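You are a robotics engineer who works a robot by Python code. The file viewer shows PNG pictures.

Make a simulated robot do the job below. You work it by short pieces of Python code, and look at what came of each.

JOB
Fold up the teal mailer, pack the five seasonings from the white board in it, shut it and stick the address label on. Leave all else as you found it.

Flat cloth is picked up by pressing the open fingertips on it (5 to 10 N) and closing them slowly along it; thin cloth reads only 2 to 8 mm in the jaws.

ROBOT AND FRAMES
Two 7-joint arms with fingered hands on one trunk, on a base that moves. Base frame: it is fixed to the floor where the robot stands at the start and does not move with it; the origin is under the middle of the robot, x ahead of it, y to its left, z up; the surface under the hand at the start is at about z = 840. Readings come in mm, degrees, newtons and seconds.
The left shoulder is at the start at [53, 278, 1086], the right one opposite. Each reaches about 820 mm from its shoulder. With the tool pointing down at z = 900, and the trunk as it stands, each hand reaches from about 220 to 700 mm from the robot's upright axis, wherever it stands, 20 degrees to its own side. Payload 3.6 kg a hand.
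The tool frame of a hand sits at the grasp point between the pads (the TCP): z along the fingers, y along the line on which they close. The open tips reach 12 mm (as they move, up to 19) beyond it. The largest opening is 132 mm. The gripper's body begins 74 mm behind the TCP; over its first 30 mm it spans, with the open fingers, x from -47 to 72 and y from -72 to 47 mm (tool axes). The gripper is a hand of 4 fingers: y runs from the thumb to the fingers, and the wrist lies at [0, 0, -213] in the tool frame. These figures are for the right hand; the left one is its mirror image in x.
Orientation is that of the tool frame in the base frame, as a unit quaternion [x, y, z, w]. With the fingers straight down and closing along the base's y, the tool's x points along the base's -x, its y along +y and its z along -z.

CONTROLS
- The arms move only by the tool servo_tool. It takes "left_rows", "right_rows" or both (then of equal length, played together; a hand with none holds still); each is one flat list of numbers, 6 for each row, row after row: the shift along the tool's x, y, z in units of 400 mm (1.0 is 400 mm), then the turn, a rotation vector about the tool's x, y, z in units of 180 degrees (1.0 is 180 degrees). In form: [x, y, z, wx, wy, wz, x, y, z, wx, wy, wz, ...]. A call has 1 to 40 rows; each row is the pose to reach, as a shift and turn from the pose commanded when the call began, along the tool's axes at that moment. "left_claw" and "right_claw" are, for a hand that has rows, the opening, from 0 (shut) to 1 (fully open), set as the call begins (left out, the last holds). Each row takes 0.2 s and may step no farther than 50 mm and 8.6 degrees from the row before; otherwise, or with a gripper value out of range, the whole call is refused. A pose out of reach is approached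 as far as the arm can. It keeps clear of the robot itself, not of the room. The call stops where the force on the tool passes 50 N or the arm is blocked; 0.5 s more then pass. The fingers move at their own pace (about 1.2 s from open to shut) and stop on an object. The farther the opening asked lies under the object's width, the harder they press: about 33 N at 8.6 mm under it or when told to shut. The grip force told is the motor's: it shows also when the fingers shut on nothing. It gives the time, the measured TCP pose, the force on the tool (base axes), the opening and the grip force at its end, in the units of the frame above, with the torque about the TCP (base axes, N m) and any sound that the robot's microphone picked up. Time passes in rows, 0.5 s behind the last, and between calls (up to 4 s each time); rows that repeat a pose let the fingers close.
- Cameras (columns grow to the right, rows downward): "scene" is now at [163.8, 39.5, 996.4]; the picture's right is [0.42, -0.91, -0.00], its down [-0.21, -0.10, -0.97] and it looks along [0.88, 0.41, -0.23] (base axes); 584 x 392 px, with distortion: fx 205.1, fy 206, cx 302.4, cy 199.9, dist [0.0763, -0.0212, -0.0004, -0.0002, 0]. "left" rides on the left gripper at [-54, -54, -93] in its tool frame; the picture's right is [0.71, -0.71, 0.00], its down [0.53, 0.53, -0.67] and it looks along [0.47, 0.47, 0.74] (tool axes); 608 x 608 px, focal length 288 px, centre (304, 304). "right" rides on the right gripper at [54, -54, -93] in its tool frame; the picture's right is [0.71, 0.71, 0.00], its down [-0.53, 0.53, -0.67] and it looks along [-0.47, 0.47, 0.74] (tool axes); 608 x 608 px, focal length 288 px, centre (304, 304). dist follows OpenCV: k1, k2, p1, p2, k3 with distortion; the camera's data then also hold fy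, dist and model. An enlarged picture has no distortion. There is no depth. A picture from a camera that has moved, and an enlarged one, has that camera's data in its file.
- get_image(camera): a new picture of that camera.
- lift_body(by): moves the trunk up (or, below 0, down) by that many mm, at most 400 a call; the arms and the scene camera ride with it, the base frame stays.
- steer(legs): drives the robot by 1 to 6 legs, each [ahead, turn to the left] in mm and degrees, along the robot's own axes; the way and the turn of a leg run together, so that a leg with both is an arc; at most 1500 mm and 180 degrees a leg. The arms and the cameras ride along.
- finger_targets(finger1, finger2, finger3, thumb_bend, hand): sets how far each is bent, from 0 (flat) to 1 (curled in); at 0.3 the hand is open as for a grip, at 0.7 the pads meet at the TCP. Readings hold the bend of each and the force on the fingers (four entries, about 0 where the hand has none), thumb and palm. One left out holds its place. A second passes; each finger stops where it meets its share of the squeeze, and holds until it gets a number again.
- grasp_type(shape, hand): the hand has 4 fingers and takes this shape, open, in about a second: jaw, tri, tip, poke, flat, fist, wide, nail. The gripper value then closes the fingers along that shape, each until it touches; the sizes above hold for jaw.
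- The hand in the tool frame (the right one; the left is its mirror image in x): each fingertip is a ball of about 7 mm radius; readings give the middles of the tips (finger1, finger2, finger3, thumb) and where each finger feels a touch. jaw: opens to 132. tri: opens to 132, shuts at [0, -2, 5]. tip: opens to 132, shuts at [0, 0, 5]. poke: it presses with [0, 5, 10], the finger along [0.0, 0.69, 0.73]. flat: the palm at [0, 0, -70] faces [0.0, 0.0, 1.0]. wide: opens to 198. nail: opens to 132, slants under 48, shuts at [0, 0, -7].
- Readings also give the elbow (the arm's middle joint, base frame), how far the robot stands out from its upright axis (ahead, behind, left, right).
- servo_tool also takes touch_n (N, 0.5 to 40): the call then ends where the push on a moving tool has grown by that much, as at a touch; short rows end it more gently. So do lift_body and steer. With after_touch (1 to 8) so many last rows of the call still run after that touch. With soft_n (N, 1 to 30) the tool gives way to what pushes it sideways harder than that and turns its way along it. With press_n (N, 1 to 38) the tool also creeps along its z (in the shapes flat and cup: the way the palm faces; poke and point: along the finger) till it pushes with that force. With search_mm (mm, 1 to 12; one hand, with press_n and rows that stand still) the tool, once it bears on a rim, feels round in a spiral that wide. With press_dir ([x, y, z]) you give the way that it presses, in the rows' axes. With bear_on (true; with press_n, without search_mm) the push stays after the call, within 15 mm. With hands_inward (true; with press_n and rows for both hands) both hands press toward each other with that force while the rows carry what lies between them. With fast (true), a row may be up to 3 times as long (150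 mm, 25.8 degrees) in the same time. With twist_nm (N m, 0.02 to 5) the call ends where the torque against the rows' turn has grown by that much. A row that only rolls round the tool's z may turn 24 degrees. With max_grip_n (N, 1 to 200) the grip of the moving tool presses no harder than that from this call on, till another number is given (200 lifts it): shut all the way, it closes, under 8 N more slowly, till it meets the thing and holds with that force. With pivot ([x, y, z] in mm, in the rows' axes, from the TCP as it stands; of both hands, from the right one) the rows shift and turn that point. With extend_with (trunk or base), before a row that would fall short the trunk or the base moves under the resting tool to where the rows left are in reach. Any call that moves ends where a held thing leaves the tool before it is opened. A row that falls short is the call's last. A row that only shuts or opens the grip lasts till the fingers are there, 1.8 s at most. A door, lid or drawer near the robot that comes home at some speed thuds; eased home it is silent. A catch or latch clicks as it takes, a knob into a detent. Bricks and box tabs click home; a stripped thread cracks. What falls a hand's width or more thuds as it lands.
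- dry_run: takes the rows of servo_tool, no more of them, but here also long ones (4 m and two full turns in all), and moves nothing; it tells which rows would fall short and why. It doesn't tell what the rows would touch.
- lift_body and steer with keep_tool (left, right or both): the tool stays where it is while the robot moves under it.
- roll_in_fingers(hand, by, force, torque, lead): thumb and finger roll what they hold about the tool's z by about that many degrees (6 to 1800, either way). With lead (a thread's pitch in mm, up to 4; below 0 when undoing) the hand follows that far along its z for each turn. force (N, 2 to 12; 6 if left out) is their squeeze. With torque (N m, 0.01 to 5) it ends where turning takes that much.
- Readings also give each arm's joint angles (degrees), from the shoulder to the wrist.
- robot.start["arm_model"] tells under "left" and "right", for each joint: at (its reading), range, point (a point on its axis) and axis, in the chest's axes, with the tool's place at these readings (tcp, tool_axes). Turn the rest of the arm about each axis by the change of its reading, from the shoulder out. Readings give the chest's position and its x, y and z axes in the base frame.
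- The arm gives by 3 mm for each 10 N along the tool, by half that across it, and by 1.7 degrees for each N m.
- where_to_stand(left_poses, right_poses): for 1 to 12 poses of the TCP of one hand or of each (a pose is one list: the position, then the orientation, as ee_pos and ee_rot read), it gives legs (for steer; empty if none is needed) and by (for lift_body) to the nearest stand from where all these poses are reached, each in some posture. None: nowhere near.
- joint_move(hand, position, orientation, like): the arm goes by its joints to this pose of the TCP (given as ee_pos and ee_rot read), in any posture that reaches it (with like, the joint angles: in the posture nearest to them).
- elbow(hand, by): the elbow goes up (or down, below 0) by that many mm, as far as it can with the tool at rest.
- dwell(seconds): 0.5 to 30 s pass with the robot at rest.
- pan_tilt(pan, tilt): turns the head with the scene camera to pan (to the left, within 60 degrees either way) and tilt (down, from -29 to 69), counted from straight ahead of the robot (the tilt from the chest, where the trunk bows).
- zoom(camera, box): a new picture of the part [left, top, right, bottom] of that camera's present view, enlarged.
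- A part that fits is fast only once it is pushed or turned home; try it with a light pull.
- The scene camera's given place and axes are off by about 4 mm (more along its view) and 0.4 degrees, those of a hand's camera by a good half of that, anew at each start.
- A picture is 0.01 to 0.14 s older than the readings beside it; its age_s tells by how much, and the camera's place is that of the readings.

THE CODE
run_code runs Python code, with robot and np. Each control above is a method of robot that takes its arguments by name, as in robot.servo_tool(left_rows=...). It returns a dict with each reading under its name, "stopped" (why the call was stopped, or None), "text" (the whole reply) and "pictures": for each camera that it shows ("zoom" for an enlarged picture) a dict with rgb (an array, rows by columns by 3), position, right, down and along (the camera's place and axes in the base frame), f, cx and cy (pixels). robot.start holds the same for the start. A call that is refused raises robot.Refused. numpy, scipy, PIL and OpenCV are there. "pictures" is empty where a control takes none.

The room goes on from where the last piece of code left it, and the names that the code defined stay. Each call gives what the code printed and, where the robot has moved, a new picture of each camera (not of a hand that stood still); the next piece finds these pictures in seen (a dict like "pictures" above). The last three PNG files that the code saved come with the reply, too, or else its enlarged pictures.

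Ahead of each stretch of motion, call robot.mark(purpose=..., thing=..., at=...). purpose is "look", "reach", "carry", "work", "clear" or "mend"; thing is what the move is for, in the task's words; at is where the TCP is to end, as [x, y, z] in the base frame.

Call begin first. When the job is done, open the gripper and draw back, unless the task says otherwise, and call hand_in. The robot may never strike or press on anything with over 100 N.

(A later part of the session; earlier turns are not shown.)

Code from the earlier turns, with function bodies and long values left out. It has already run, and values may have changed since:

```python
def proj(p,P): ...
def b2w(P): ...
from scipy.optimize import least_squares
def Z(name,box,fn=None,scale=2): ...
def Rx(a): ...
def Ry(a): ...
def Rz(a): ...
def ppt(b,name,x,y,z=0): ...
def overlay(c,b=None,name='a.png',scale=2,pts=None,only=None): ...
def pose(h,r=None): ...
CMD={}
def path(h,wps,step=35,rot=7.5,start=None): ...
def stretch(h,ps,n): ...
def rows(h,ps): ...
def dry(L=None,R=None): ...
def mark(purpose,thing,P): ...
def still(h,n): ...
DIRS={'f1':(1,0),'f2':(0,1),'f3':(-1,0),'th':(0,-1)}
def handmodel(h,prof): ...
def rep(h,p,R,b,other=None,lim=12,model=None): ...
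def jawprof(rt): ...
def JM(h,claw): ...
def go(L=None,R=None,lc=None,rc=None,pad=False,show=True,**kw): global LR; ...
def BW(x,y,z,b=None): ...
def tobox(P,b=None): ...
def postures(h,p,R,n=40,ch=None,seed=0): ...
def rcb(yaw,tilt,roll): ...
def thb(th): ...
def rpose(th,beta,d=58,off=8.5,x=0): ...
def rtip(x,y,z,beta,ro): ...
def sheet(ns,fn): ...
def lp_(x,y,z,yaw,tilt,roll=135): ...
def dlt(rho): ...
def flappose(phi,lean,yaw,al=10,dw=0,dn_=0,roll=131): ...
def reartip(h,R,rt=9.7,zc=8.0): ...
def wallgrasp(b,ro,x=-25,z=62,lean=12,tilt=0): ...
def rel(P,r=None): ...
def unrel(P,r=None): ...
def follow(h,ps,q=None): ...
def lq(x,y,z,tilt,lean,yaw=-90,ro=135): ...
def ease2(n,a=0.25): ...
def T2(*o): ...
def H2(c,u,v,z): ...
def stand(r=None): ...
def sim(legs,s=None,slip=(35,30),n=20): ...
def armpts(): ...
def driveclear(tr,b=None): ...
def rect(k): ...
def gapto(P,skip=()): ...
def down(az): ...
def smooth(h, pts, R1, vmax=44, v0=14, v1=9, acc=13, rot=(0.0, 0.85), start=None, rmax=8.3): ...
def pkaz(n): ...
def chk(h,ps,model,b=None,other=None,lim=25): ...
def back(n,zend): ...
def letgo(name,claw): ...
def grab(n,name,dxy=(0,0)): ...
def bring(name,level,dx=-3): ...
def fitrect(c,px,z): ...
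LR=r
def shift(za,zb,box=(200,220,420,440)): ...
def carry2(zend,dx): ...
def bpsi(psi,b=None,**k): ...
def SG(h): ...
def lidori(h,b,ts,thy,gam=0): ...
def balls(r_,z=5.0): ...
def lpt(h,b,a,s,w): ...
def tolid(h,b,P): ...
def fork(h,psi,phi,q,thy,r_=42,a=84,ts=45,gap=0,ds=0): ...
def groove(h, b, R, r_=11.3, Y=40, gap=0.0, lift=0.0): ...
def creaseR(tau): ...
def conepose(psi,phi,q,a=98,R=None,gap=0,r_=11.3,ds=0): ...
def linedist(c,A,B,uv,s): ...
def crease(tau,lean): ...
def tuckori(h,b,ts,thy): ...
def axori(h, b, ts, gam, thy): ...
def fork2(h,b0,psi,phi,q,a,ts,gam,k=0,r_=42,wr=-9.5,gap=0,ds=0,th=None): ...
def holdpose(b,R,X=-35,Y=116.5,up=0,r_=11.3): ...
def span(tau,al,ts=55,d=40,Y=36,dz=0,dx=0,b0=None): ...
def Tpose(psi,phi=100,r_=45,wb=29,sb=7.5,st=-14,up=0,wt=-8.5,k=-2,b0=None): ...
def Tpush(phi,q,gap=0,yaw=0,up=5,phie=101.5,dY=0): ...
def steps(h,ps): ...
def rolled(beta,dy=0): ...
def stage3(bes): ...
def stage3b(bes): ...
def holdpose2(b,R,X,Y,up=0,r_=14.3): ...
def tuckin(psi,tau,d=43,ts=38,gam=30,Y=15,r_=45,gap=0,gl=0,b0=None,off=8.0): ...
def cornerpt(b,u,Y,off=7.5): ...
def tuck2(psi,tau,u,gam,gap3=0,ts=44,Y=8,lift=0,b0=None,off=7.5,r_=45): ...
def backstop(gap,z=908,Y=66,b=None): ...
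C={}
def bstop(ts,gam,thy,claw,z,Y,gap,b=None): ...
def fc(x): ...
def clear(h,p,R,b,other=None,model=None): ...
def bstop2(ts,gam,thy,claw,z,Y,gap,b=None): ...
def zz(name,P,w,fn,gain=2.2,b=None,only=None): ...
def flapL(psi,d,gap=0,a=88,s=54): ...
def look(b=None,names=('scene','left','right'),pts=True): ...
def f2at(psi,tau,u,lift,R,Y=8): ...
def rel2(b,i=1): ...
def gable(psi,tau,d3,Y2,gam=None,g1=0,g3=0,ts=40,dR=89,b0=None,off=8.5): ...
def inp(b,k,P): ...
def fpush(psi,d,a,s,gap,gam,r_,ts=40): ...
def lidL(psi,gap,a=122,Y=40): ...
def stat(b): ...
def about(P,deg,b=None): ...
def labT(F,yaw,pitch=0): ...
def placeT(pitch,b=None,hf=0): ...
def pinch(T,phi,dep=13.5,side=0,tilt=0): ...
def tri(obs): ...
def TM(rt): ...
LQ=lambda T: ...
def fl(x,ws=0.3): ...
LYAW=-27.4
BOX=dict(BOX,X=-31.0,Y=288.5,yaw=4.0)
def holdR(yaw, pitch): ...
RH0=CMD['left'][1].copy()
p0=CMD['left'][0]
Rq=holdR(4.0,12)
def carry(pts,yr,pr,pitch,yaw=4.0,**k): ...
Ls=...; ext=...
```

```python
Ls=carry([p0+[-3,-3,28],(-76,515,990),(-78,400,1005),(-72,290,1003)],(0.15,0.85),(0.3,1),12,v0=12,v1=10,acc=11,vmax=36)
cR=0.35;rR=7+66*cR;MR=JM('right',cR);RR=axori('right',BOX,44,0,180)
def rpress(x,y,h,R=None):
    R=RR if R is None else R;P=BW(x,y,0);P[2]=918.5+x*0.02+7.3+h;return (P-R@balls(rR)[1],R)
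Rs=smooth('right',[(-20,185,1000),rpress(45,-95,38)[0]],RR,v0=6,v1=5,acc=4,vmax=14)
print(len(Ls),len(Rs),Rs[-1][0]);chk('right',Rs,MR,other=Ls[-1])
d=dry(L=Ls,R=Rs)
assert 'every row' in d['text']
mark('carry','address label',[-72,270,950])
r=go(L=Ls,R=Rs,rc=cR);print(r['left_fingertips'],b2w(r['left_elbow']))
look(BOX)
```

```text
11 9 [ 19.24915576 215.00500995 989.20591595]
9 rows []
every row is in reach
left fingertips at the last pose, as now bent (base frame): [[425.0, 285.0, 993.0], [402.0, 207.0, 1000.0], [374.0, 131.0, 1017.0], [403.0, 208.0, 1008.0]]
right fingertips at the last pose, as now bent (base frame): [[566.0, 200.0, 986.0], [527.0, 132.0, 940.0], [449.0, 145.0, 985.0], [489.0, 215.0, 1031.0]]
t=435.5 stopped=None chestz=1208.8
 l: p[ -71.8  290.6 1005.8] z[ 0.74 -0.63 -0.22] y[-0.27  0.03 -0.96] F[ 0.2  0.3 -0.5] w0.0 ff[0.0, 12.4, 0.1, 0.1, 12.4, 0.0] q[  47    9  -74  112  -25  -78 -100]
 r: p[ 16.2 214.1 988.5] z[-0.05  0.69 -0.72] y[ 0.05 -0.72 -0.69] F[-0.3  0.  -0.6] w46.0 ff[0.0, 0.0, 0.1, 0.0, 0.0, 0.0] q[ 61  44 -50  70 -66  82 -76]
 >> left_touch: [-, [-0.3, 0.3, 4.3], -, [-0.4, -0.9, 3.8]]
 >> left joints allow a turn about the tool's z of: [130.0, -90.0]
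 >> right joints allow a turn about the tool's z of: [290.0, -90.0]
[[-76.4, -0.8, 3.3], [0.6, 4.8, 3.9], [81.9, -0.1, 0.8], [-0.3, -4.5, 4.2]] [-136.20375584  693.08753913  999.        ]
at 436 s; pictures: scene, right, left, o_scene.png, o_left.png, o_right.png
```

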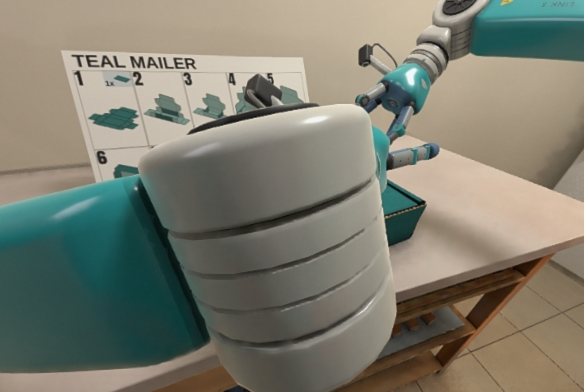

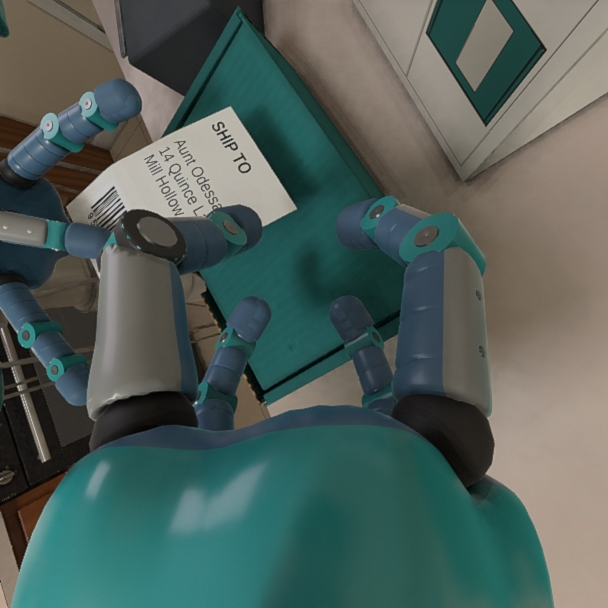

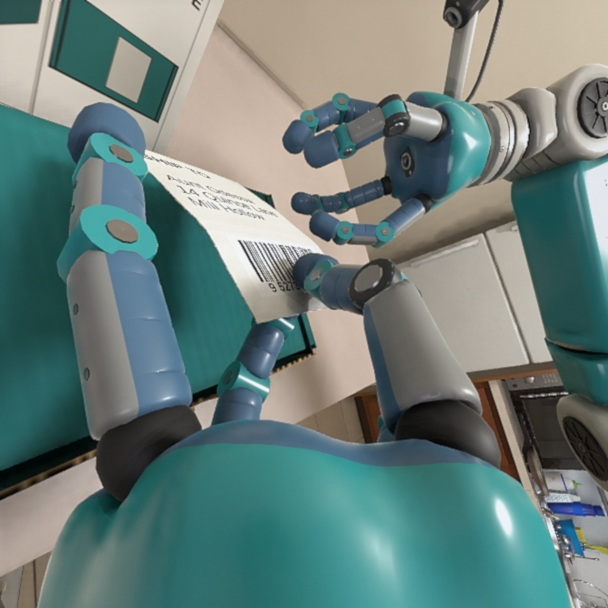

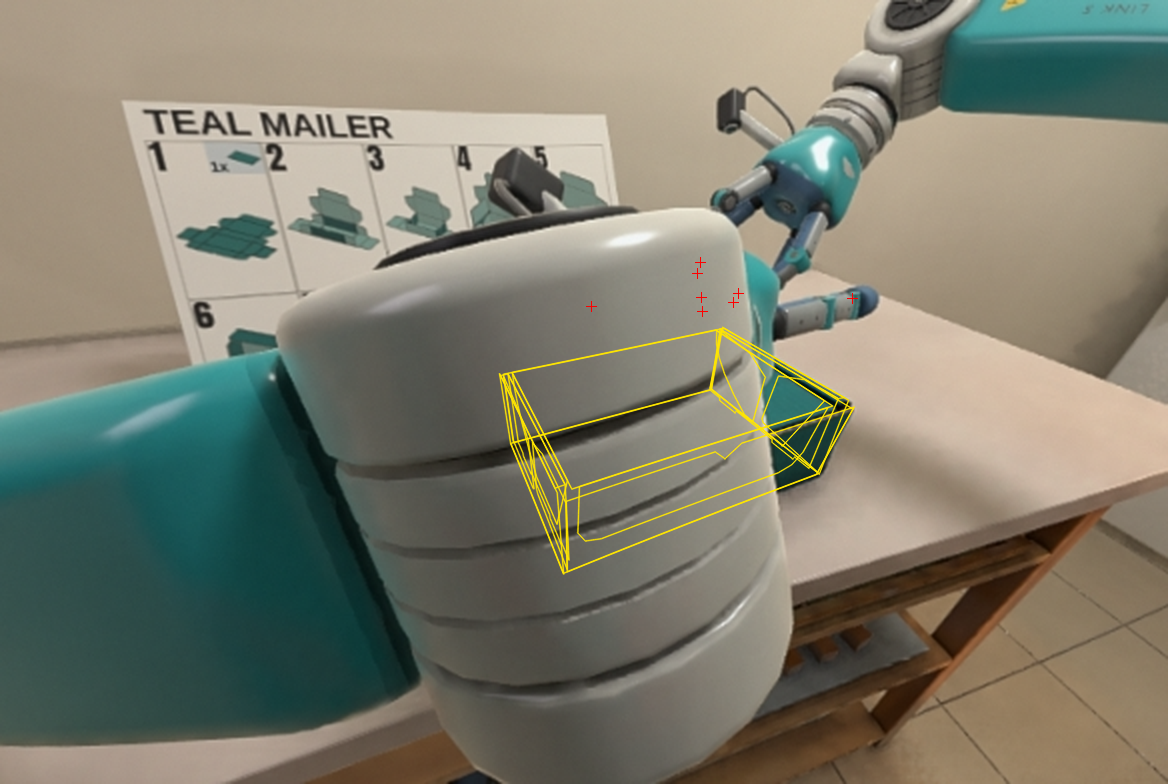

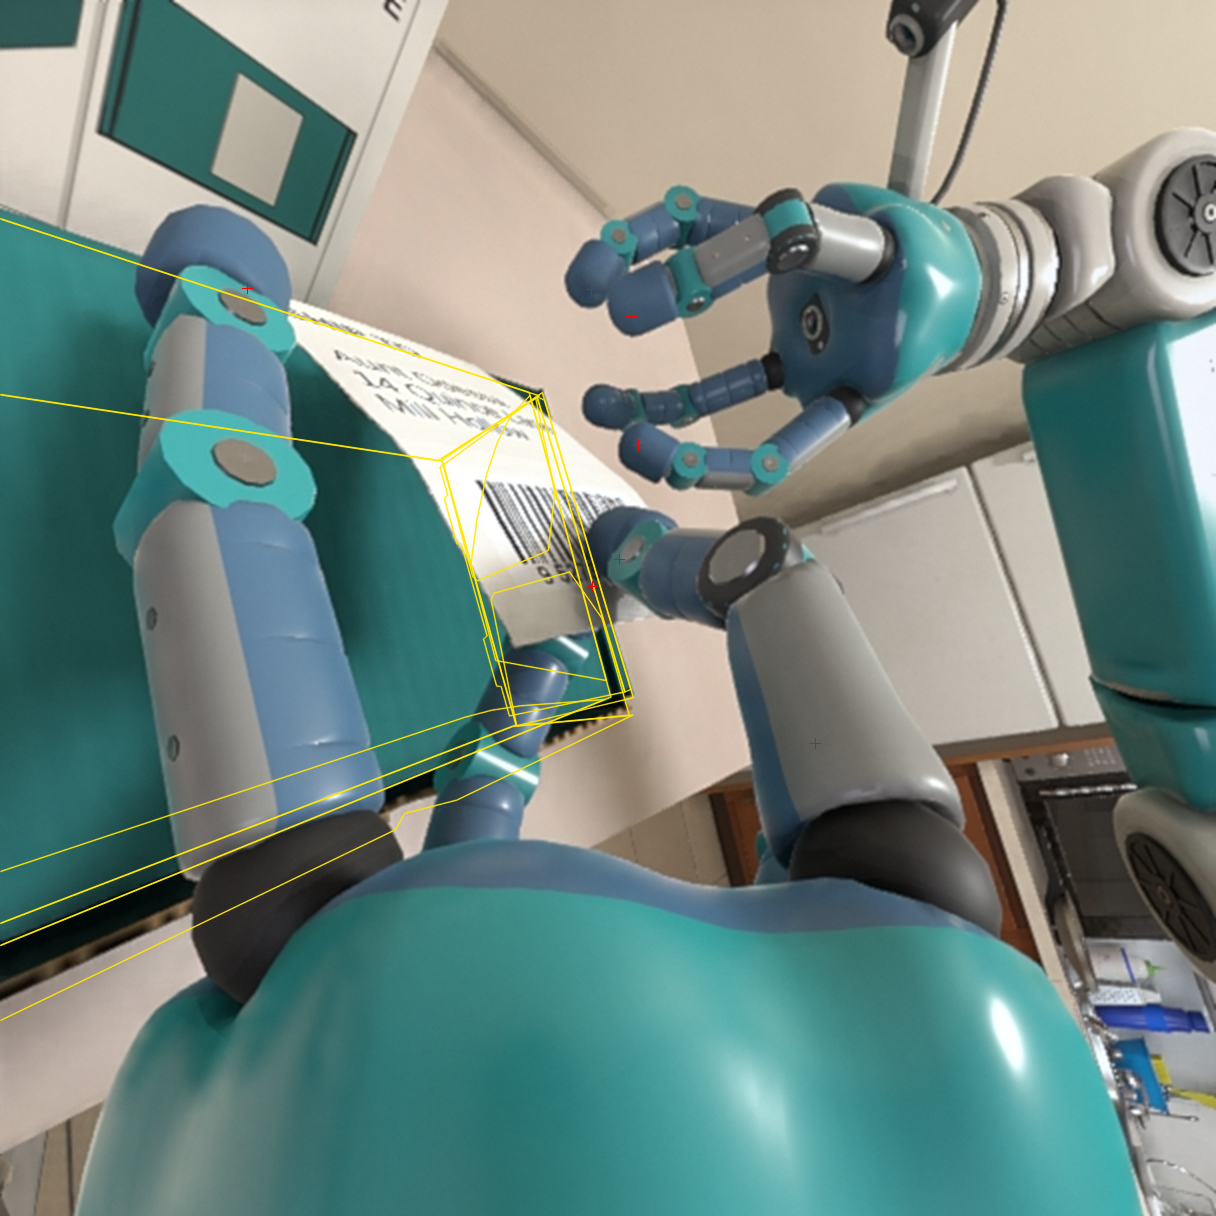

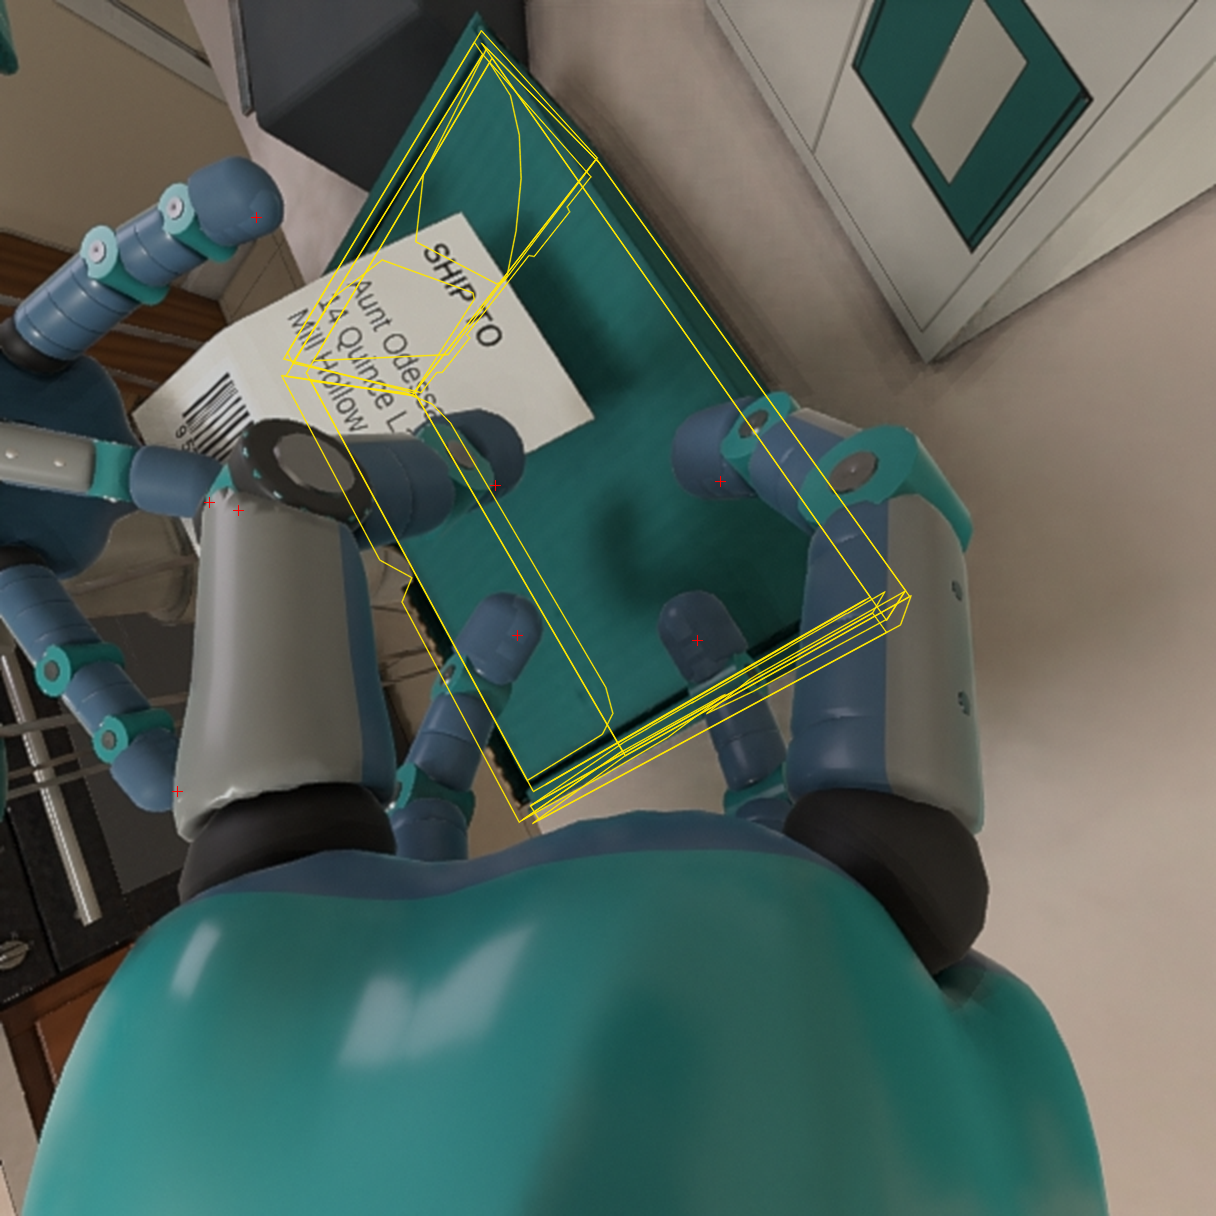

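```python
zr=Z('right',[50,0,470,420],'z1.png',2);zl=Z('left',[120,130,340,350],'z2.png',2)
```

```text
at 436 s; pictures: z1.png, z2.png
```

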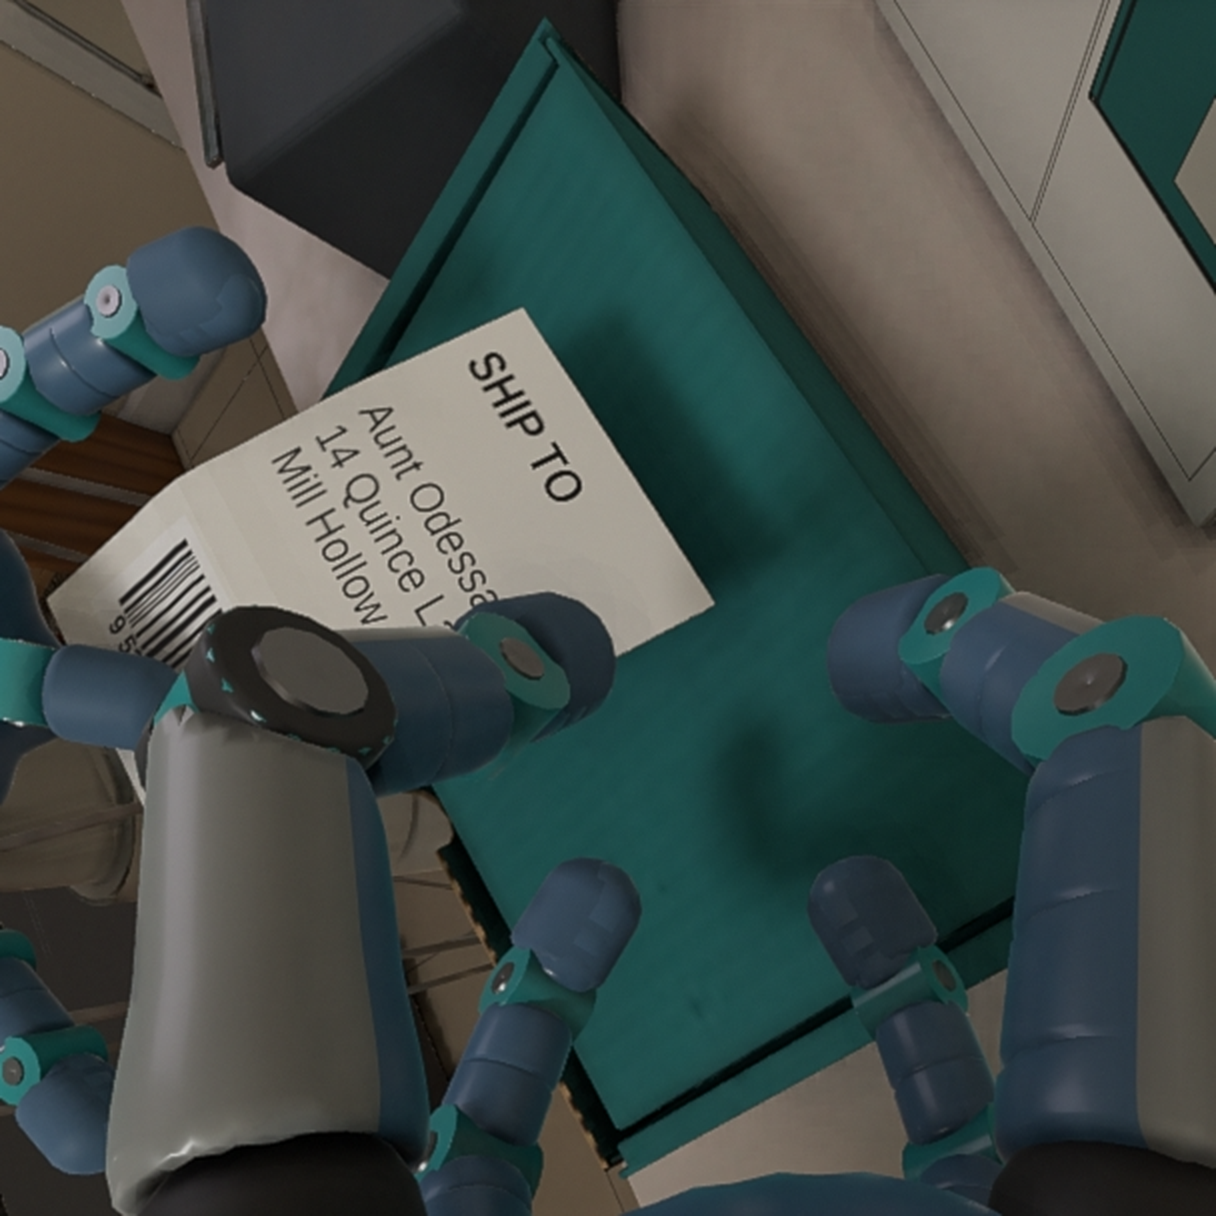

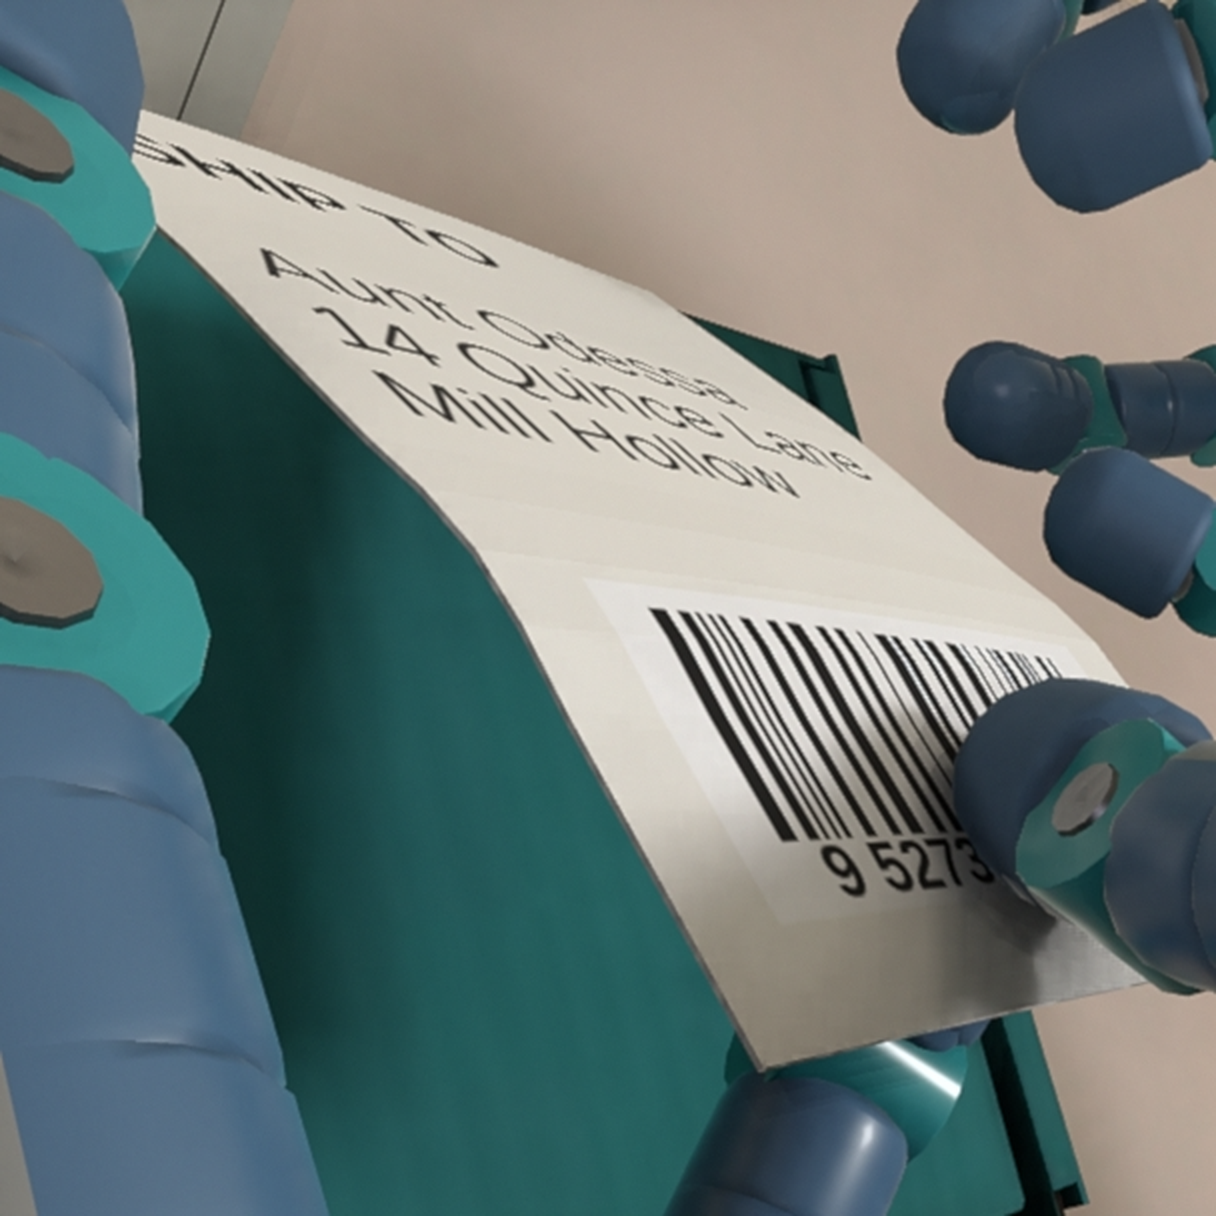

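```python
def labpt(x,s,y):
    M=Rz(x[3])@Ry(x[4])@Rx(x[5]);P=np.array(x[:3],float);a=0;q=np.zeros(3)
    for i,k in enumerate((0,x[6],x[7])):
        a+=k;l=np.clip(s-38.1*i,0,38.1);q=q+l*np.array([np.cos(np.radians(a)),0,-np.sin(np.radians(a))])
    return P+M@(q+[0,y,0])
def shift(c,d): return dict(c,cx=c['cx']+d[0],cy=c['cy']+d[1])
lobs=[('r',(47,597),0,38.1),('r',(524,308),114.3,38.1),('r',(714,604),114.3,-38.1),('r',(172,481),38.1,38.1),('l',(762,1070),0,38.1),('l',(652,293),114.3,-38.1),('l',(476,548),38.1,38.1)]
lline=[('l',(1138,985),0,None),('l',(143,111),114.3,None),('r',(140,795),0,None)]
bobs=[('r',(545,18),('sL',76.5,197,-1.5)),('r',(626,1175),('sR',-76.5,-197,-1.5)),('r',(618,1130),('lid',300.7,-109,-1.5)),('l',(835,355),('sR',76.5,-197,-1.5)),('l',(1088,1203),('sR',-76.5,-197,-1.5))]
def ff(x):
    cs={'r':shift(zr,x[11:13]),'l':zl};b=dict(BOX,X=x[8],Y=x[9],yaw=x[10],dz=x[13]);o=[]
    for c,uv,s,y in lobs: o+=list(proj(cs[c],labpt(x,s,y))*2-uv)
    for c,uv,s,_ in lline:
        A,B=proj(cs[c],labpt(x,s,38))*2,proj(cs[c],labpt(x,s,-38))*2;d=(B-A)/np.linalg.norm(B-A);o.append(d[0]*(uv[1]-A[1])-d[1]*(uv[0]-A[0]))
    for c,uv,pt in bobs: o+=list(proj(cs[c],ppt(b,*pt))*2-uv)
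    return np.r_[o,x[11:13]*0.3,(x[13]-1)*2]
s=least_squares(ff,[-82,290,1008,4,12,0,15,3,-31,288.5,4,0,0,1.]);xL=s.x;print(xL.round(1),s.fun.round(0))
bL=dict(BOX,X=xL[8],Y=xL[9],yaw=xL[10],dz=xL[13])
for s_,y in((0,38.1),(0,-38.1),(38.1,0),(76.2,0),(114.3,38.1),(114.3,-38.1)): print(s_,y,labpt(xL,s_,y).round(1),tobox(labpt(xL,s_,y),bL).round(1))
print(pose('left')[0],ppt(bL,'lid',170,0,-1.5),ppt(bL,'lid',290,0,-1.5))
```

```text
[ -80.6  286.6 1009.1    4.5   16.9    0.5    5.4   24.4  -29.1  288.7    4.    -6.1   -8.     1.6] [-1.  3. -3. -3.  5.  3.  4. -3.  3.  2.  2. -1. -3. -3. -2. -2.  0. -1. -0. -3.  2. -0. -2.  0.  5. -3. -6. -2. -2.  1.]
0 38.1 [ -83.5  324.6 1009.4] [-51.8  39.6 166.3]
0 -38.1 [ -77.7  248.6 1008.7] [-51.4 -36.6 165.6]
38.1 0 [-44.3 289.4 998. ] [-15.1   1.8 154.9]
76.2 0 [ -9.1 292.2 983.6] [ 20.1   2.1 140.4]
114.3 38.1 [ 14.  332.4 956.1] [ 46.1  40.6 113. ]
114.3 -38.1 [ 19.8 256.4 955.5] [ 46.5 -35.6 112.4]
[ -71.80039185  290.64232956 1005.8       ] [ 28.49234736 292.71486922 921.58961467] [-91.15604427 284.34499316 917.82032358]
at 436 s; pictures: none, as the robot has not moved
```

```python
edge=[('l',(157,227),38.1),('l',(280,350),38.1),('l',(418,488),38.1),('l',(522,635),38.1),('l',(640,850),38.1),('l',(1060,610),-38.1),('l',(860,440),-38.1),('r',(190,470),38.1),('r',(330,397),38.1),('r',(155,497),38.1),('r',(617,657),-38.1)]
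def pd(U,uv):
    A,B=U[:-1],U[1:];d=B-A;t=np.clip(((uv-A)*d).sum(1)/(d*d).sum(1),0,1);e=uv-(A+t[:,None]*d);i=np.argmin((e*e).sum(1));return (d[i,0]*e[i,1]-d[i,1]*e[i,0])/np.linalg.norm(d[i])
lobs=[('r',(47,597),0,38.1),('r',(524,308),114.3,38.1),('r',(714,604),114.3,-38.1),('l',(762,1070),0,38.1),('l',(652,293),114.3,-38.1)]
def ff2(x):
    cs={'r':shift(zr,x[11:13]),'l':zl}
    return np.r_[ff(x),[2*pd(proj(cs[c],np.array([labpt(x,s,y) for s in(0,38.1,76.2,114.3)]))*2,np.array(uv,float)) for c,uv,y in edge]]
s=least_squares(ff2,[-82,290,1008,4,12,0,15,3,-31,288.5,4,0,0,1.]);xL=s.x;print(xL.round(1),s.fun.round(0))
bL=dict(BOX,X=xL[8],Y=xL[9],yaw=xL[10],dz=xL[13])
for s_,y in((0,38.1),(0,-38.1),(38.1,0),(76.2,0),(114.3,38.1),(114.3,-38.1)): print(s_,y,labpt(xL,s_,y).round(1),tobox(labpt(xL,s_,y),bL).round(1))
pts=[labpt(xL,s_,y) for s_ in(0,19,38.1,57,76.2,95,114.3) for y in(38.1,-38.1)]
overlay(shift(zr,xL[11:13]),bL,'o1.png',2,pts,only=['lid']);_=overlay(zl,bL,'o2.png',2,pts,only=['lid'])
```

```text
[ -80.6  286.4 1008.8    4.2   16.9    0.3   15.9    3.7  -28.6  287.7    4.    -8.5   -9.3    1. ] [-3.  1.  3. -5. 10.  0. -0.  2. -3. -3. -3. -2. -2. -2.  0. -4.  2. -2. -2.  1.  6. -3. -8. -3. -3.  0. -0. -1.  3. -0. -0. -2.  1.  1.  3.  2. -7.]
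0 38.1 [ -83.4  324.4 1009. ] [-52.   40.4 166.5]
0 -38.1 [ -77.9  248.4 1008.7] [-51.9 -35.8 166.1]
38.1 0 [-44.3 289.1 997.8] [-15.5   2.4 155.2]
76.2 0 [-12.3 291.5 977.1] [ 16.5   2.6 134.6]
114.3 38.1 [ 15.5 331.8 954.6] [ 47.1  40.9 112.1]
114.3 -38.1 [ 20.9 255.8 954.3] [ 47.2 -35.3 111.7]
at 436 s; pictures: o1.png, o2.png
```

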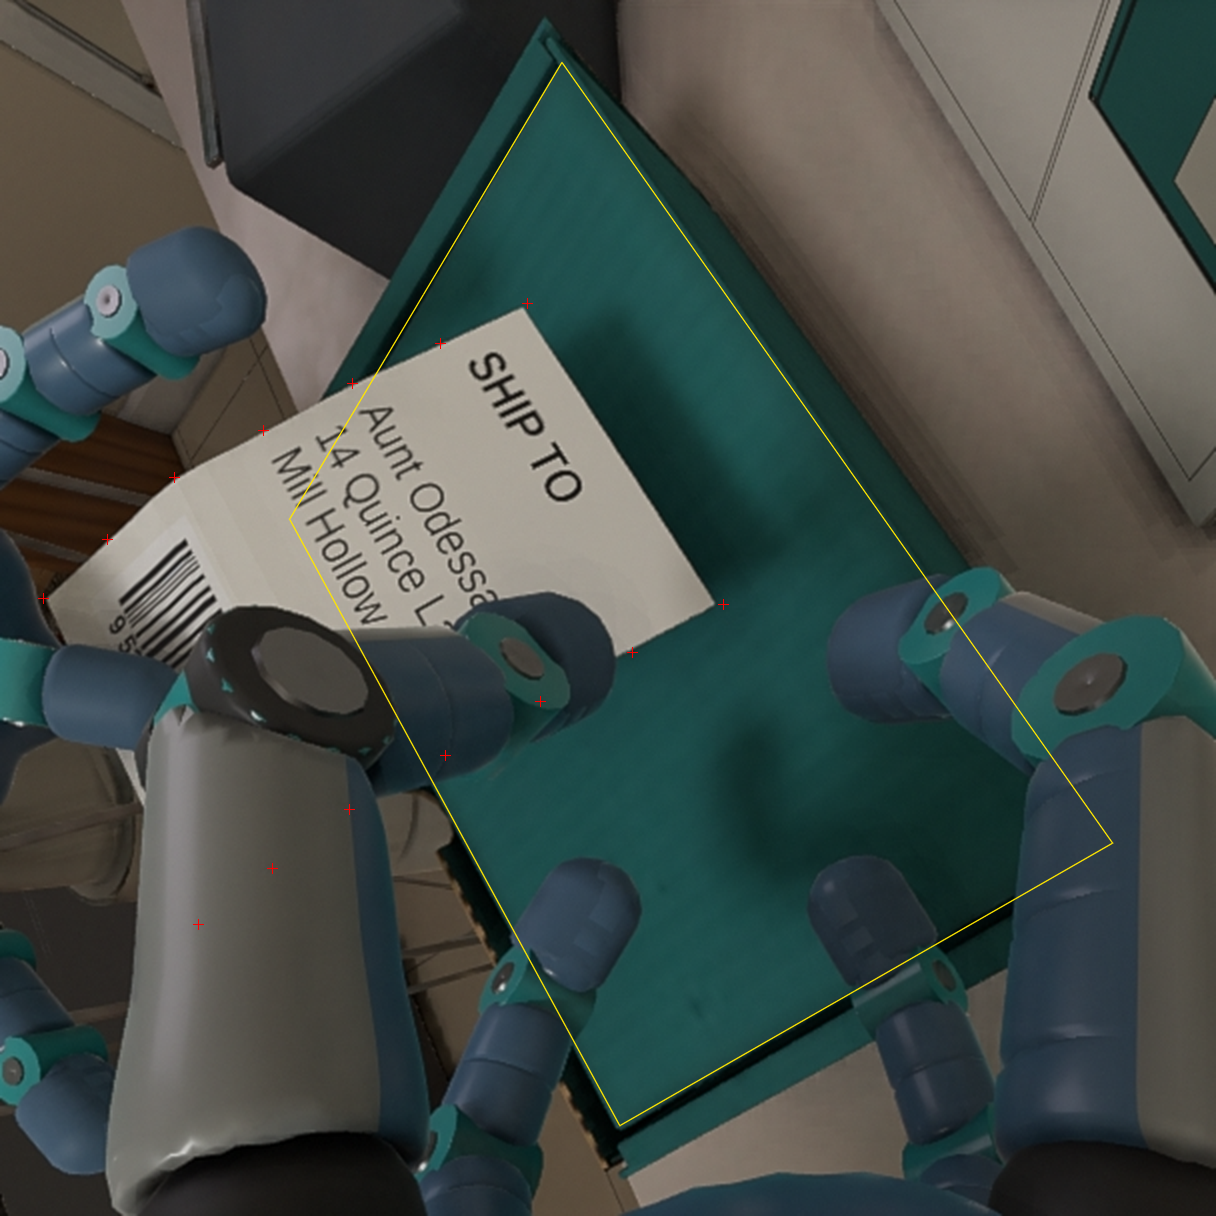

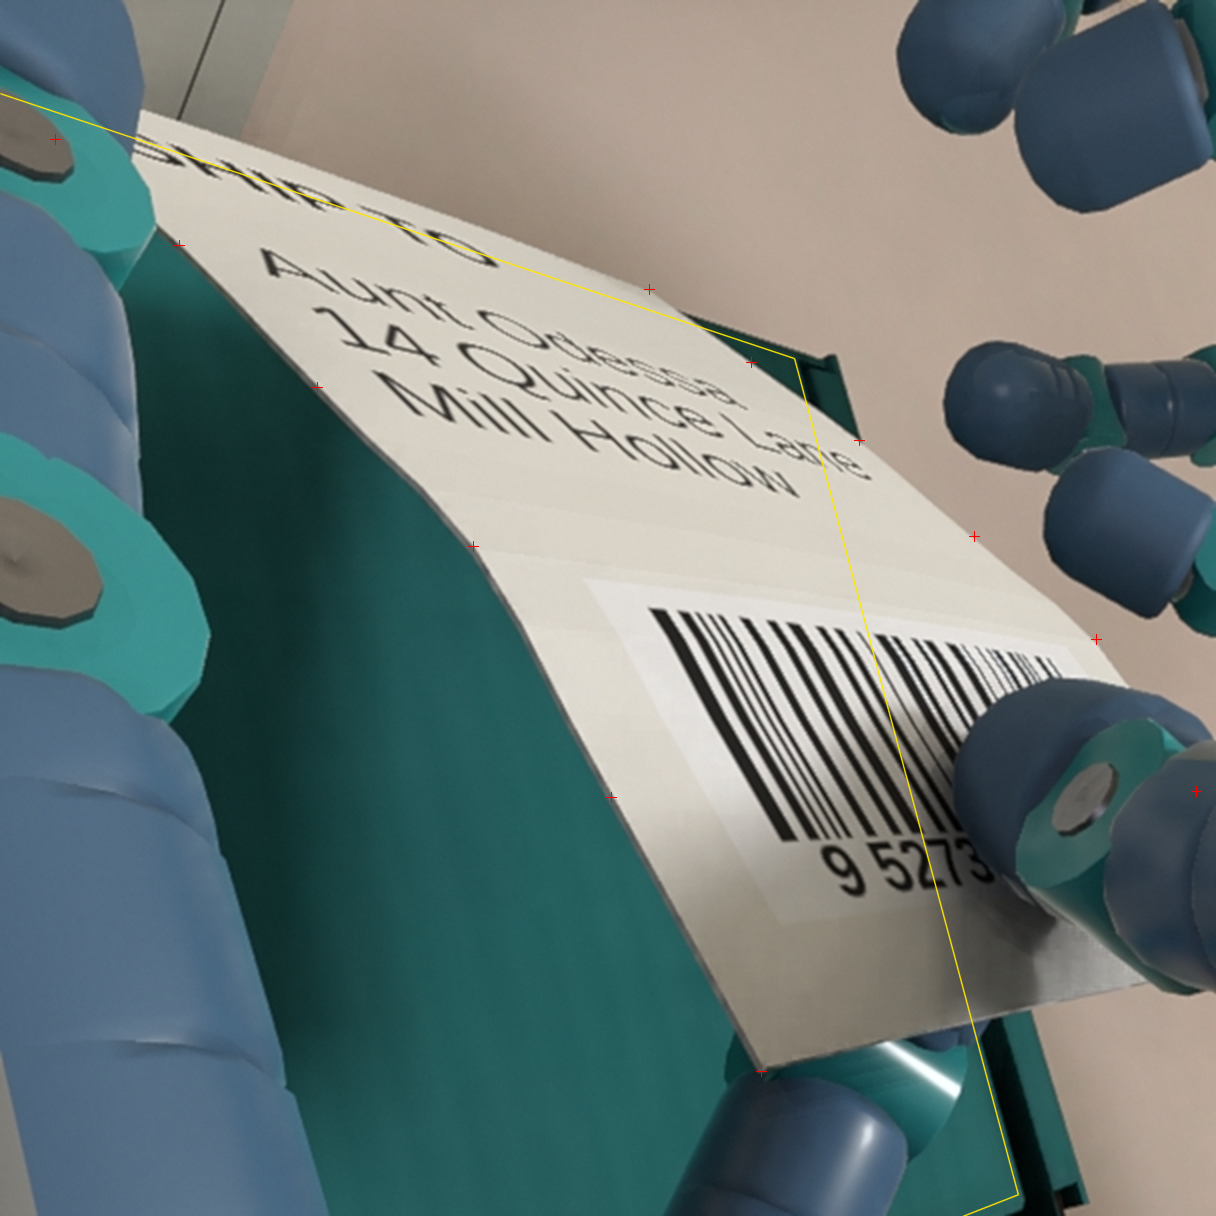

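```python
BOX=dict(bL,X=-29.2,Y=288.0)
pM,RM=pose('left');Ml=Rz(xL[3])@Ry(xL[4])@Rx(xL[5]);Pp_=labpt(xL,13,0)
def lidz(x): return 919.3+0.028*x
def lay(xb,h,th,yb=-19.7):
    M=Rz(BOX['yaw'])@Ry(th);P=BW(xb,yb,0);P[2]=lidz(xb)+h;Q=M@Ml.T;return (P+Q@(pM-Pp_),Q@RM)
def TM(rt,r1=74):
    side=lambda r:[(36,-82),(65.5,-40),(r,-13),(r,3)]
    return handmodel('left',{k:(jawprof(rt) if DIRS[k][0]==0 else side(r1 if k=='f1' else 82)) for k in DIRS})
print(DIRS)
for A in((-29.6,66,17),(-29.6,51,17),(-31,42,19),(-32,36,20)):
    P=lay(*A);print(A,P[0].round(1),rep('left',*P,BOX,model=TM(7.2),lim=15))
C_,r__,tg=TM(7.2);pp=[pM+RM@np.array([0,a,b]) for a,b in jawprof(7.2)];_=overlay(C['left'],None,'o1.png',2,pp)
for h in(22,0): print(rep('right',*rpress(40,-20,h),BOX,other=lay(-32,36,20),model=MR,lim=40))
```

```text
{'f1': (1, 0), 'f2': (0, 1), 'f3': (-1, 0), 'th': (0, -1)}
(-29.6, 66, 17) [-60.9 269.6 985.2] 
(-29.6, 51, 17) [-60.9 269.6 970.2] 
(-31, 42, 19) [-62.3 269.6 961.3] 
(-32, 36, 20) [-63.3 269.5 955.3] lid/f2p:9.9 F/f2p:10.3 lid/f2m:10.6 tuck/f2p:12.1 tuck/f2m:12.9 lid/f1d:13.8 F/palm:15.0
hand/f3p:4.1 hand/f3m:4.8 hand/f3d:16.3 lid/f2d:20.8 lid/f2p:32.4 lid/f2m:32.8 B/f2d:36.2
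hand/f3p:-1.7 lid/f2d:-1.2 hand/f3m:-1.0 hand/f3d:8.2 lid/f2p:10.5 lid/f2m:10.8 lid/f1d:18.8
at 436 s; pictures: o1.png
```

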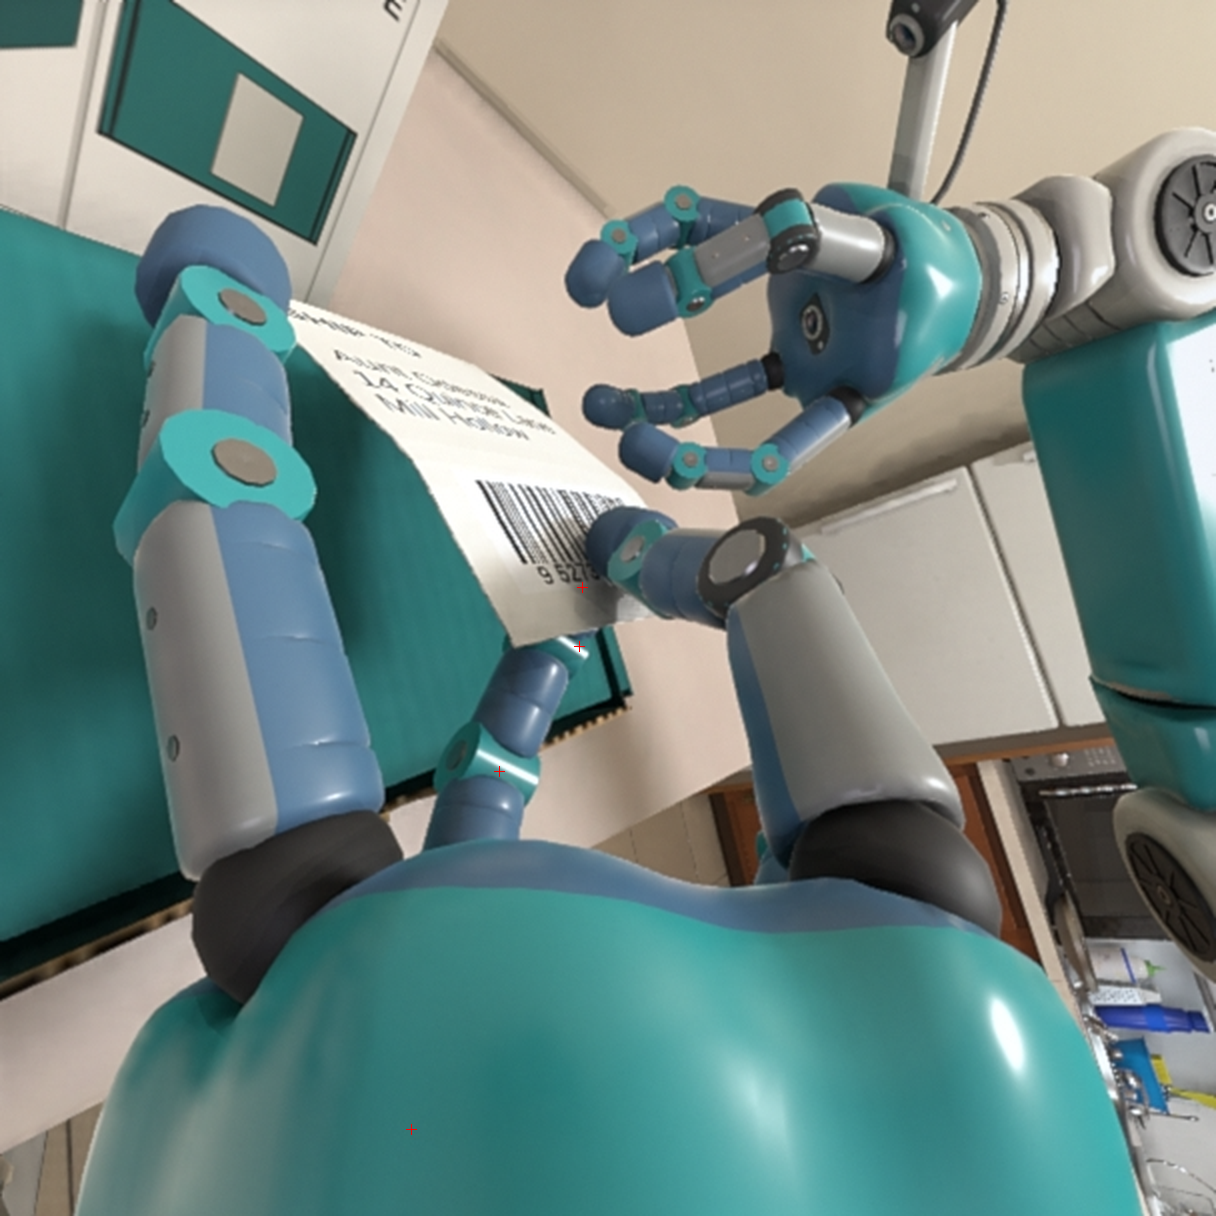

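```python
def hh(PL,ML_,PR,MR_):
    A=PL[0]+ML_[0]@PL[1].T;B=PR[0]+MR_[0]@PR[1].T;D=np.linalg.norm(A[:,None]-B,axis=-1)-ML_[1][:,None]-MR_[1];i,j=np.unravel_index(D.argmin(),D.shape);return round(float(D.min()),1),str(ML_[2][i]),str(MR_[2][j])
PLf=lay(-34.5,32,20);print(rep('left',*PLf,BOX,model=TM(7.2),lim=15),'|',rep('left',*PLf,BOX,model=TM(12),lim=15))
def rpress(x,y,h,R=None):
    R=RR if R is None else R;P=BW(x,y,0);P[2]=lidz(x)+7.5+h;return (P-R@balls(rR)[1],R)
for h in(22,0): print(hh(PLf,TM(7.2),rpress(42,-20,h),MR),hh(PLf,TM(12),rpress(42,-20,h),MR))
Ls=[lay(*A) for A in((-34,82,17,-4),(-31,74,17,-14),(-29.6,64,17,-19.7),(-29.6,55,17),(-30,49,17.5),(-32,41,19),(-34,34.5,20),(-34.5,32,20))]
Rs=smooth('right',[rpress(44,-55,36)[0],rpress(43,-22,20)[0]],RR,v0=4,v1=5,acc=3,vmax=14);print(len(Rs),steps('left',Ls))
print([hh(a,TM(7.2),b,MR)[0] for a,b in zip(Ls,stretch('right',Rs,len(Ls)))])
_=dry(L=Ls,R=Rs)
```

```text
F/f2p:5.8 lid/f2p:5.9 lid/f2m:6.6 tuck/f2p:7.6 tuck/f2m:8.3 lid/f1d:9.8 F/f2m:11.1 | lid/f2p:0.9 lid/f2m:1.6 F/f2p:2.2 tuck/f2p:2.4 tuck/f2m:3.1 F/f2m:7.2 lid/f1d:9.8
(31.8, 'thd', 'f3p') (27.1, 'thd', 'f3p')
(14.8, 'thd', 'f3p') (10.9, 'thd', 'f3p')
9 [(9, 0.3), (13, 0.0), (12, 0.0), (9, 0.0), (6, 0.5), (8, 1.5), (7, 1.0), (3, 0.0)]
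[66.1, 49.2, 35.9, 30.1, 28.3, 31.0, 32.2, 30.8]
every row is in reach
left fingertips at the last pose, as now bent (base frame): [[437.0, 263.0, 935.0], [414.0, 190.0, 945.0], [388.0, 113.0, 965.0], [417.0, 191.0, 953.0]]
right fingertips at the last pose, as now bent (base frame): [[507.0, 253.0, 970.0], [489.0, 221.0, 949.0], [453.0, 228.0, 970.0], [471.0, 260.0, 991.0]]
at 436 s; pictures: scene
```

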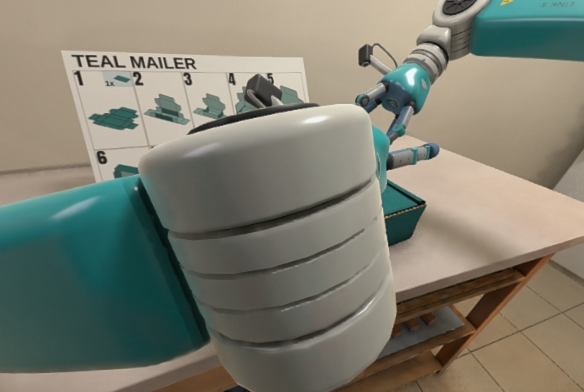

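```python
Ls=[lay(*A) for A in((-34,82,17,-4),(-31,74,17,-14),(-29.6,64,17,-19.7),(-29.6,55,17),(-30,49,17.5),(-31.5,42,19),(-32.7,36.5,20),(-33,34,20))]
Rs=still('right',2)+stretch('right',smooth('right',[rpress(44,-55,37)[0],rpress(43,-22,22)[0]],RR,v0=7,v1=7,acc=5,vmax=18),6)
mark('carry','address label',Ls[-1][0])
r=go(L=Ls,R=Rs);print(r['left_fingertips'])
zr=Z('right',[100,60,500,460],'z1.png',2);zl=Z('left',[100,80,380,360],'z2.png',2)
```

```text
t=438.1 stopped=None chestz=1208.8
 l: p[-66.1 269.8 953. ] z[ 0.73 -0.64 -0.26] y[-0.32  0.02 -0.95] F[-0.8  0.6  0.3] w0.0 ff[0.0, 12.5, 0.0, 0.1, 12.3, 0.0] q[ 45   6 -76 102 -27 -70 -94]
 r: p[ 16.  288.2 976.6] z[-0.05  0.69 -0.72] y[ 0.05 -0.72 -0.69] F[ 0.4 -0.   0.8] w46.0 ff[0.0, 0.0, 0.0, 0.1, 0.0, 0.0] q[ 62  39 -53  75 -70  75 -68]
 >> left_touch: [-, [-0.1, -0.1, 4.0], -, [-0.3, -1.3, 3.6]]
 >> left joints allow a turn about the tool's z of: [130.0, -80.0]
 >> right joints allow a turn about the tool's z of: [290.0, -100.0]
[[-76.4, -0.8, 3.3], [0.6, 4.8, 3.9], [81.9, -0.1, 0.8], [-0.3, -4.5, 4.2]]
at 438 s; pictures: scene, right, left, z1.png, z2.png
```

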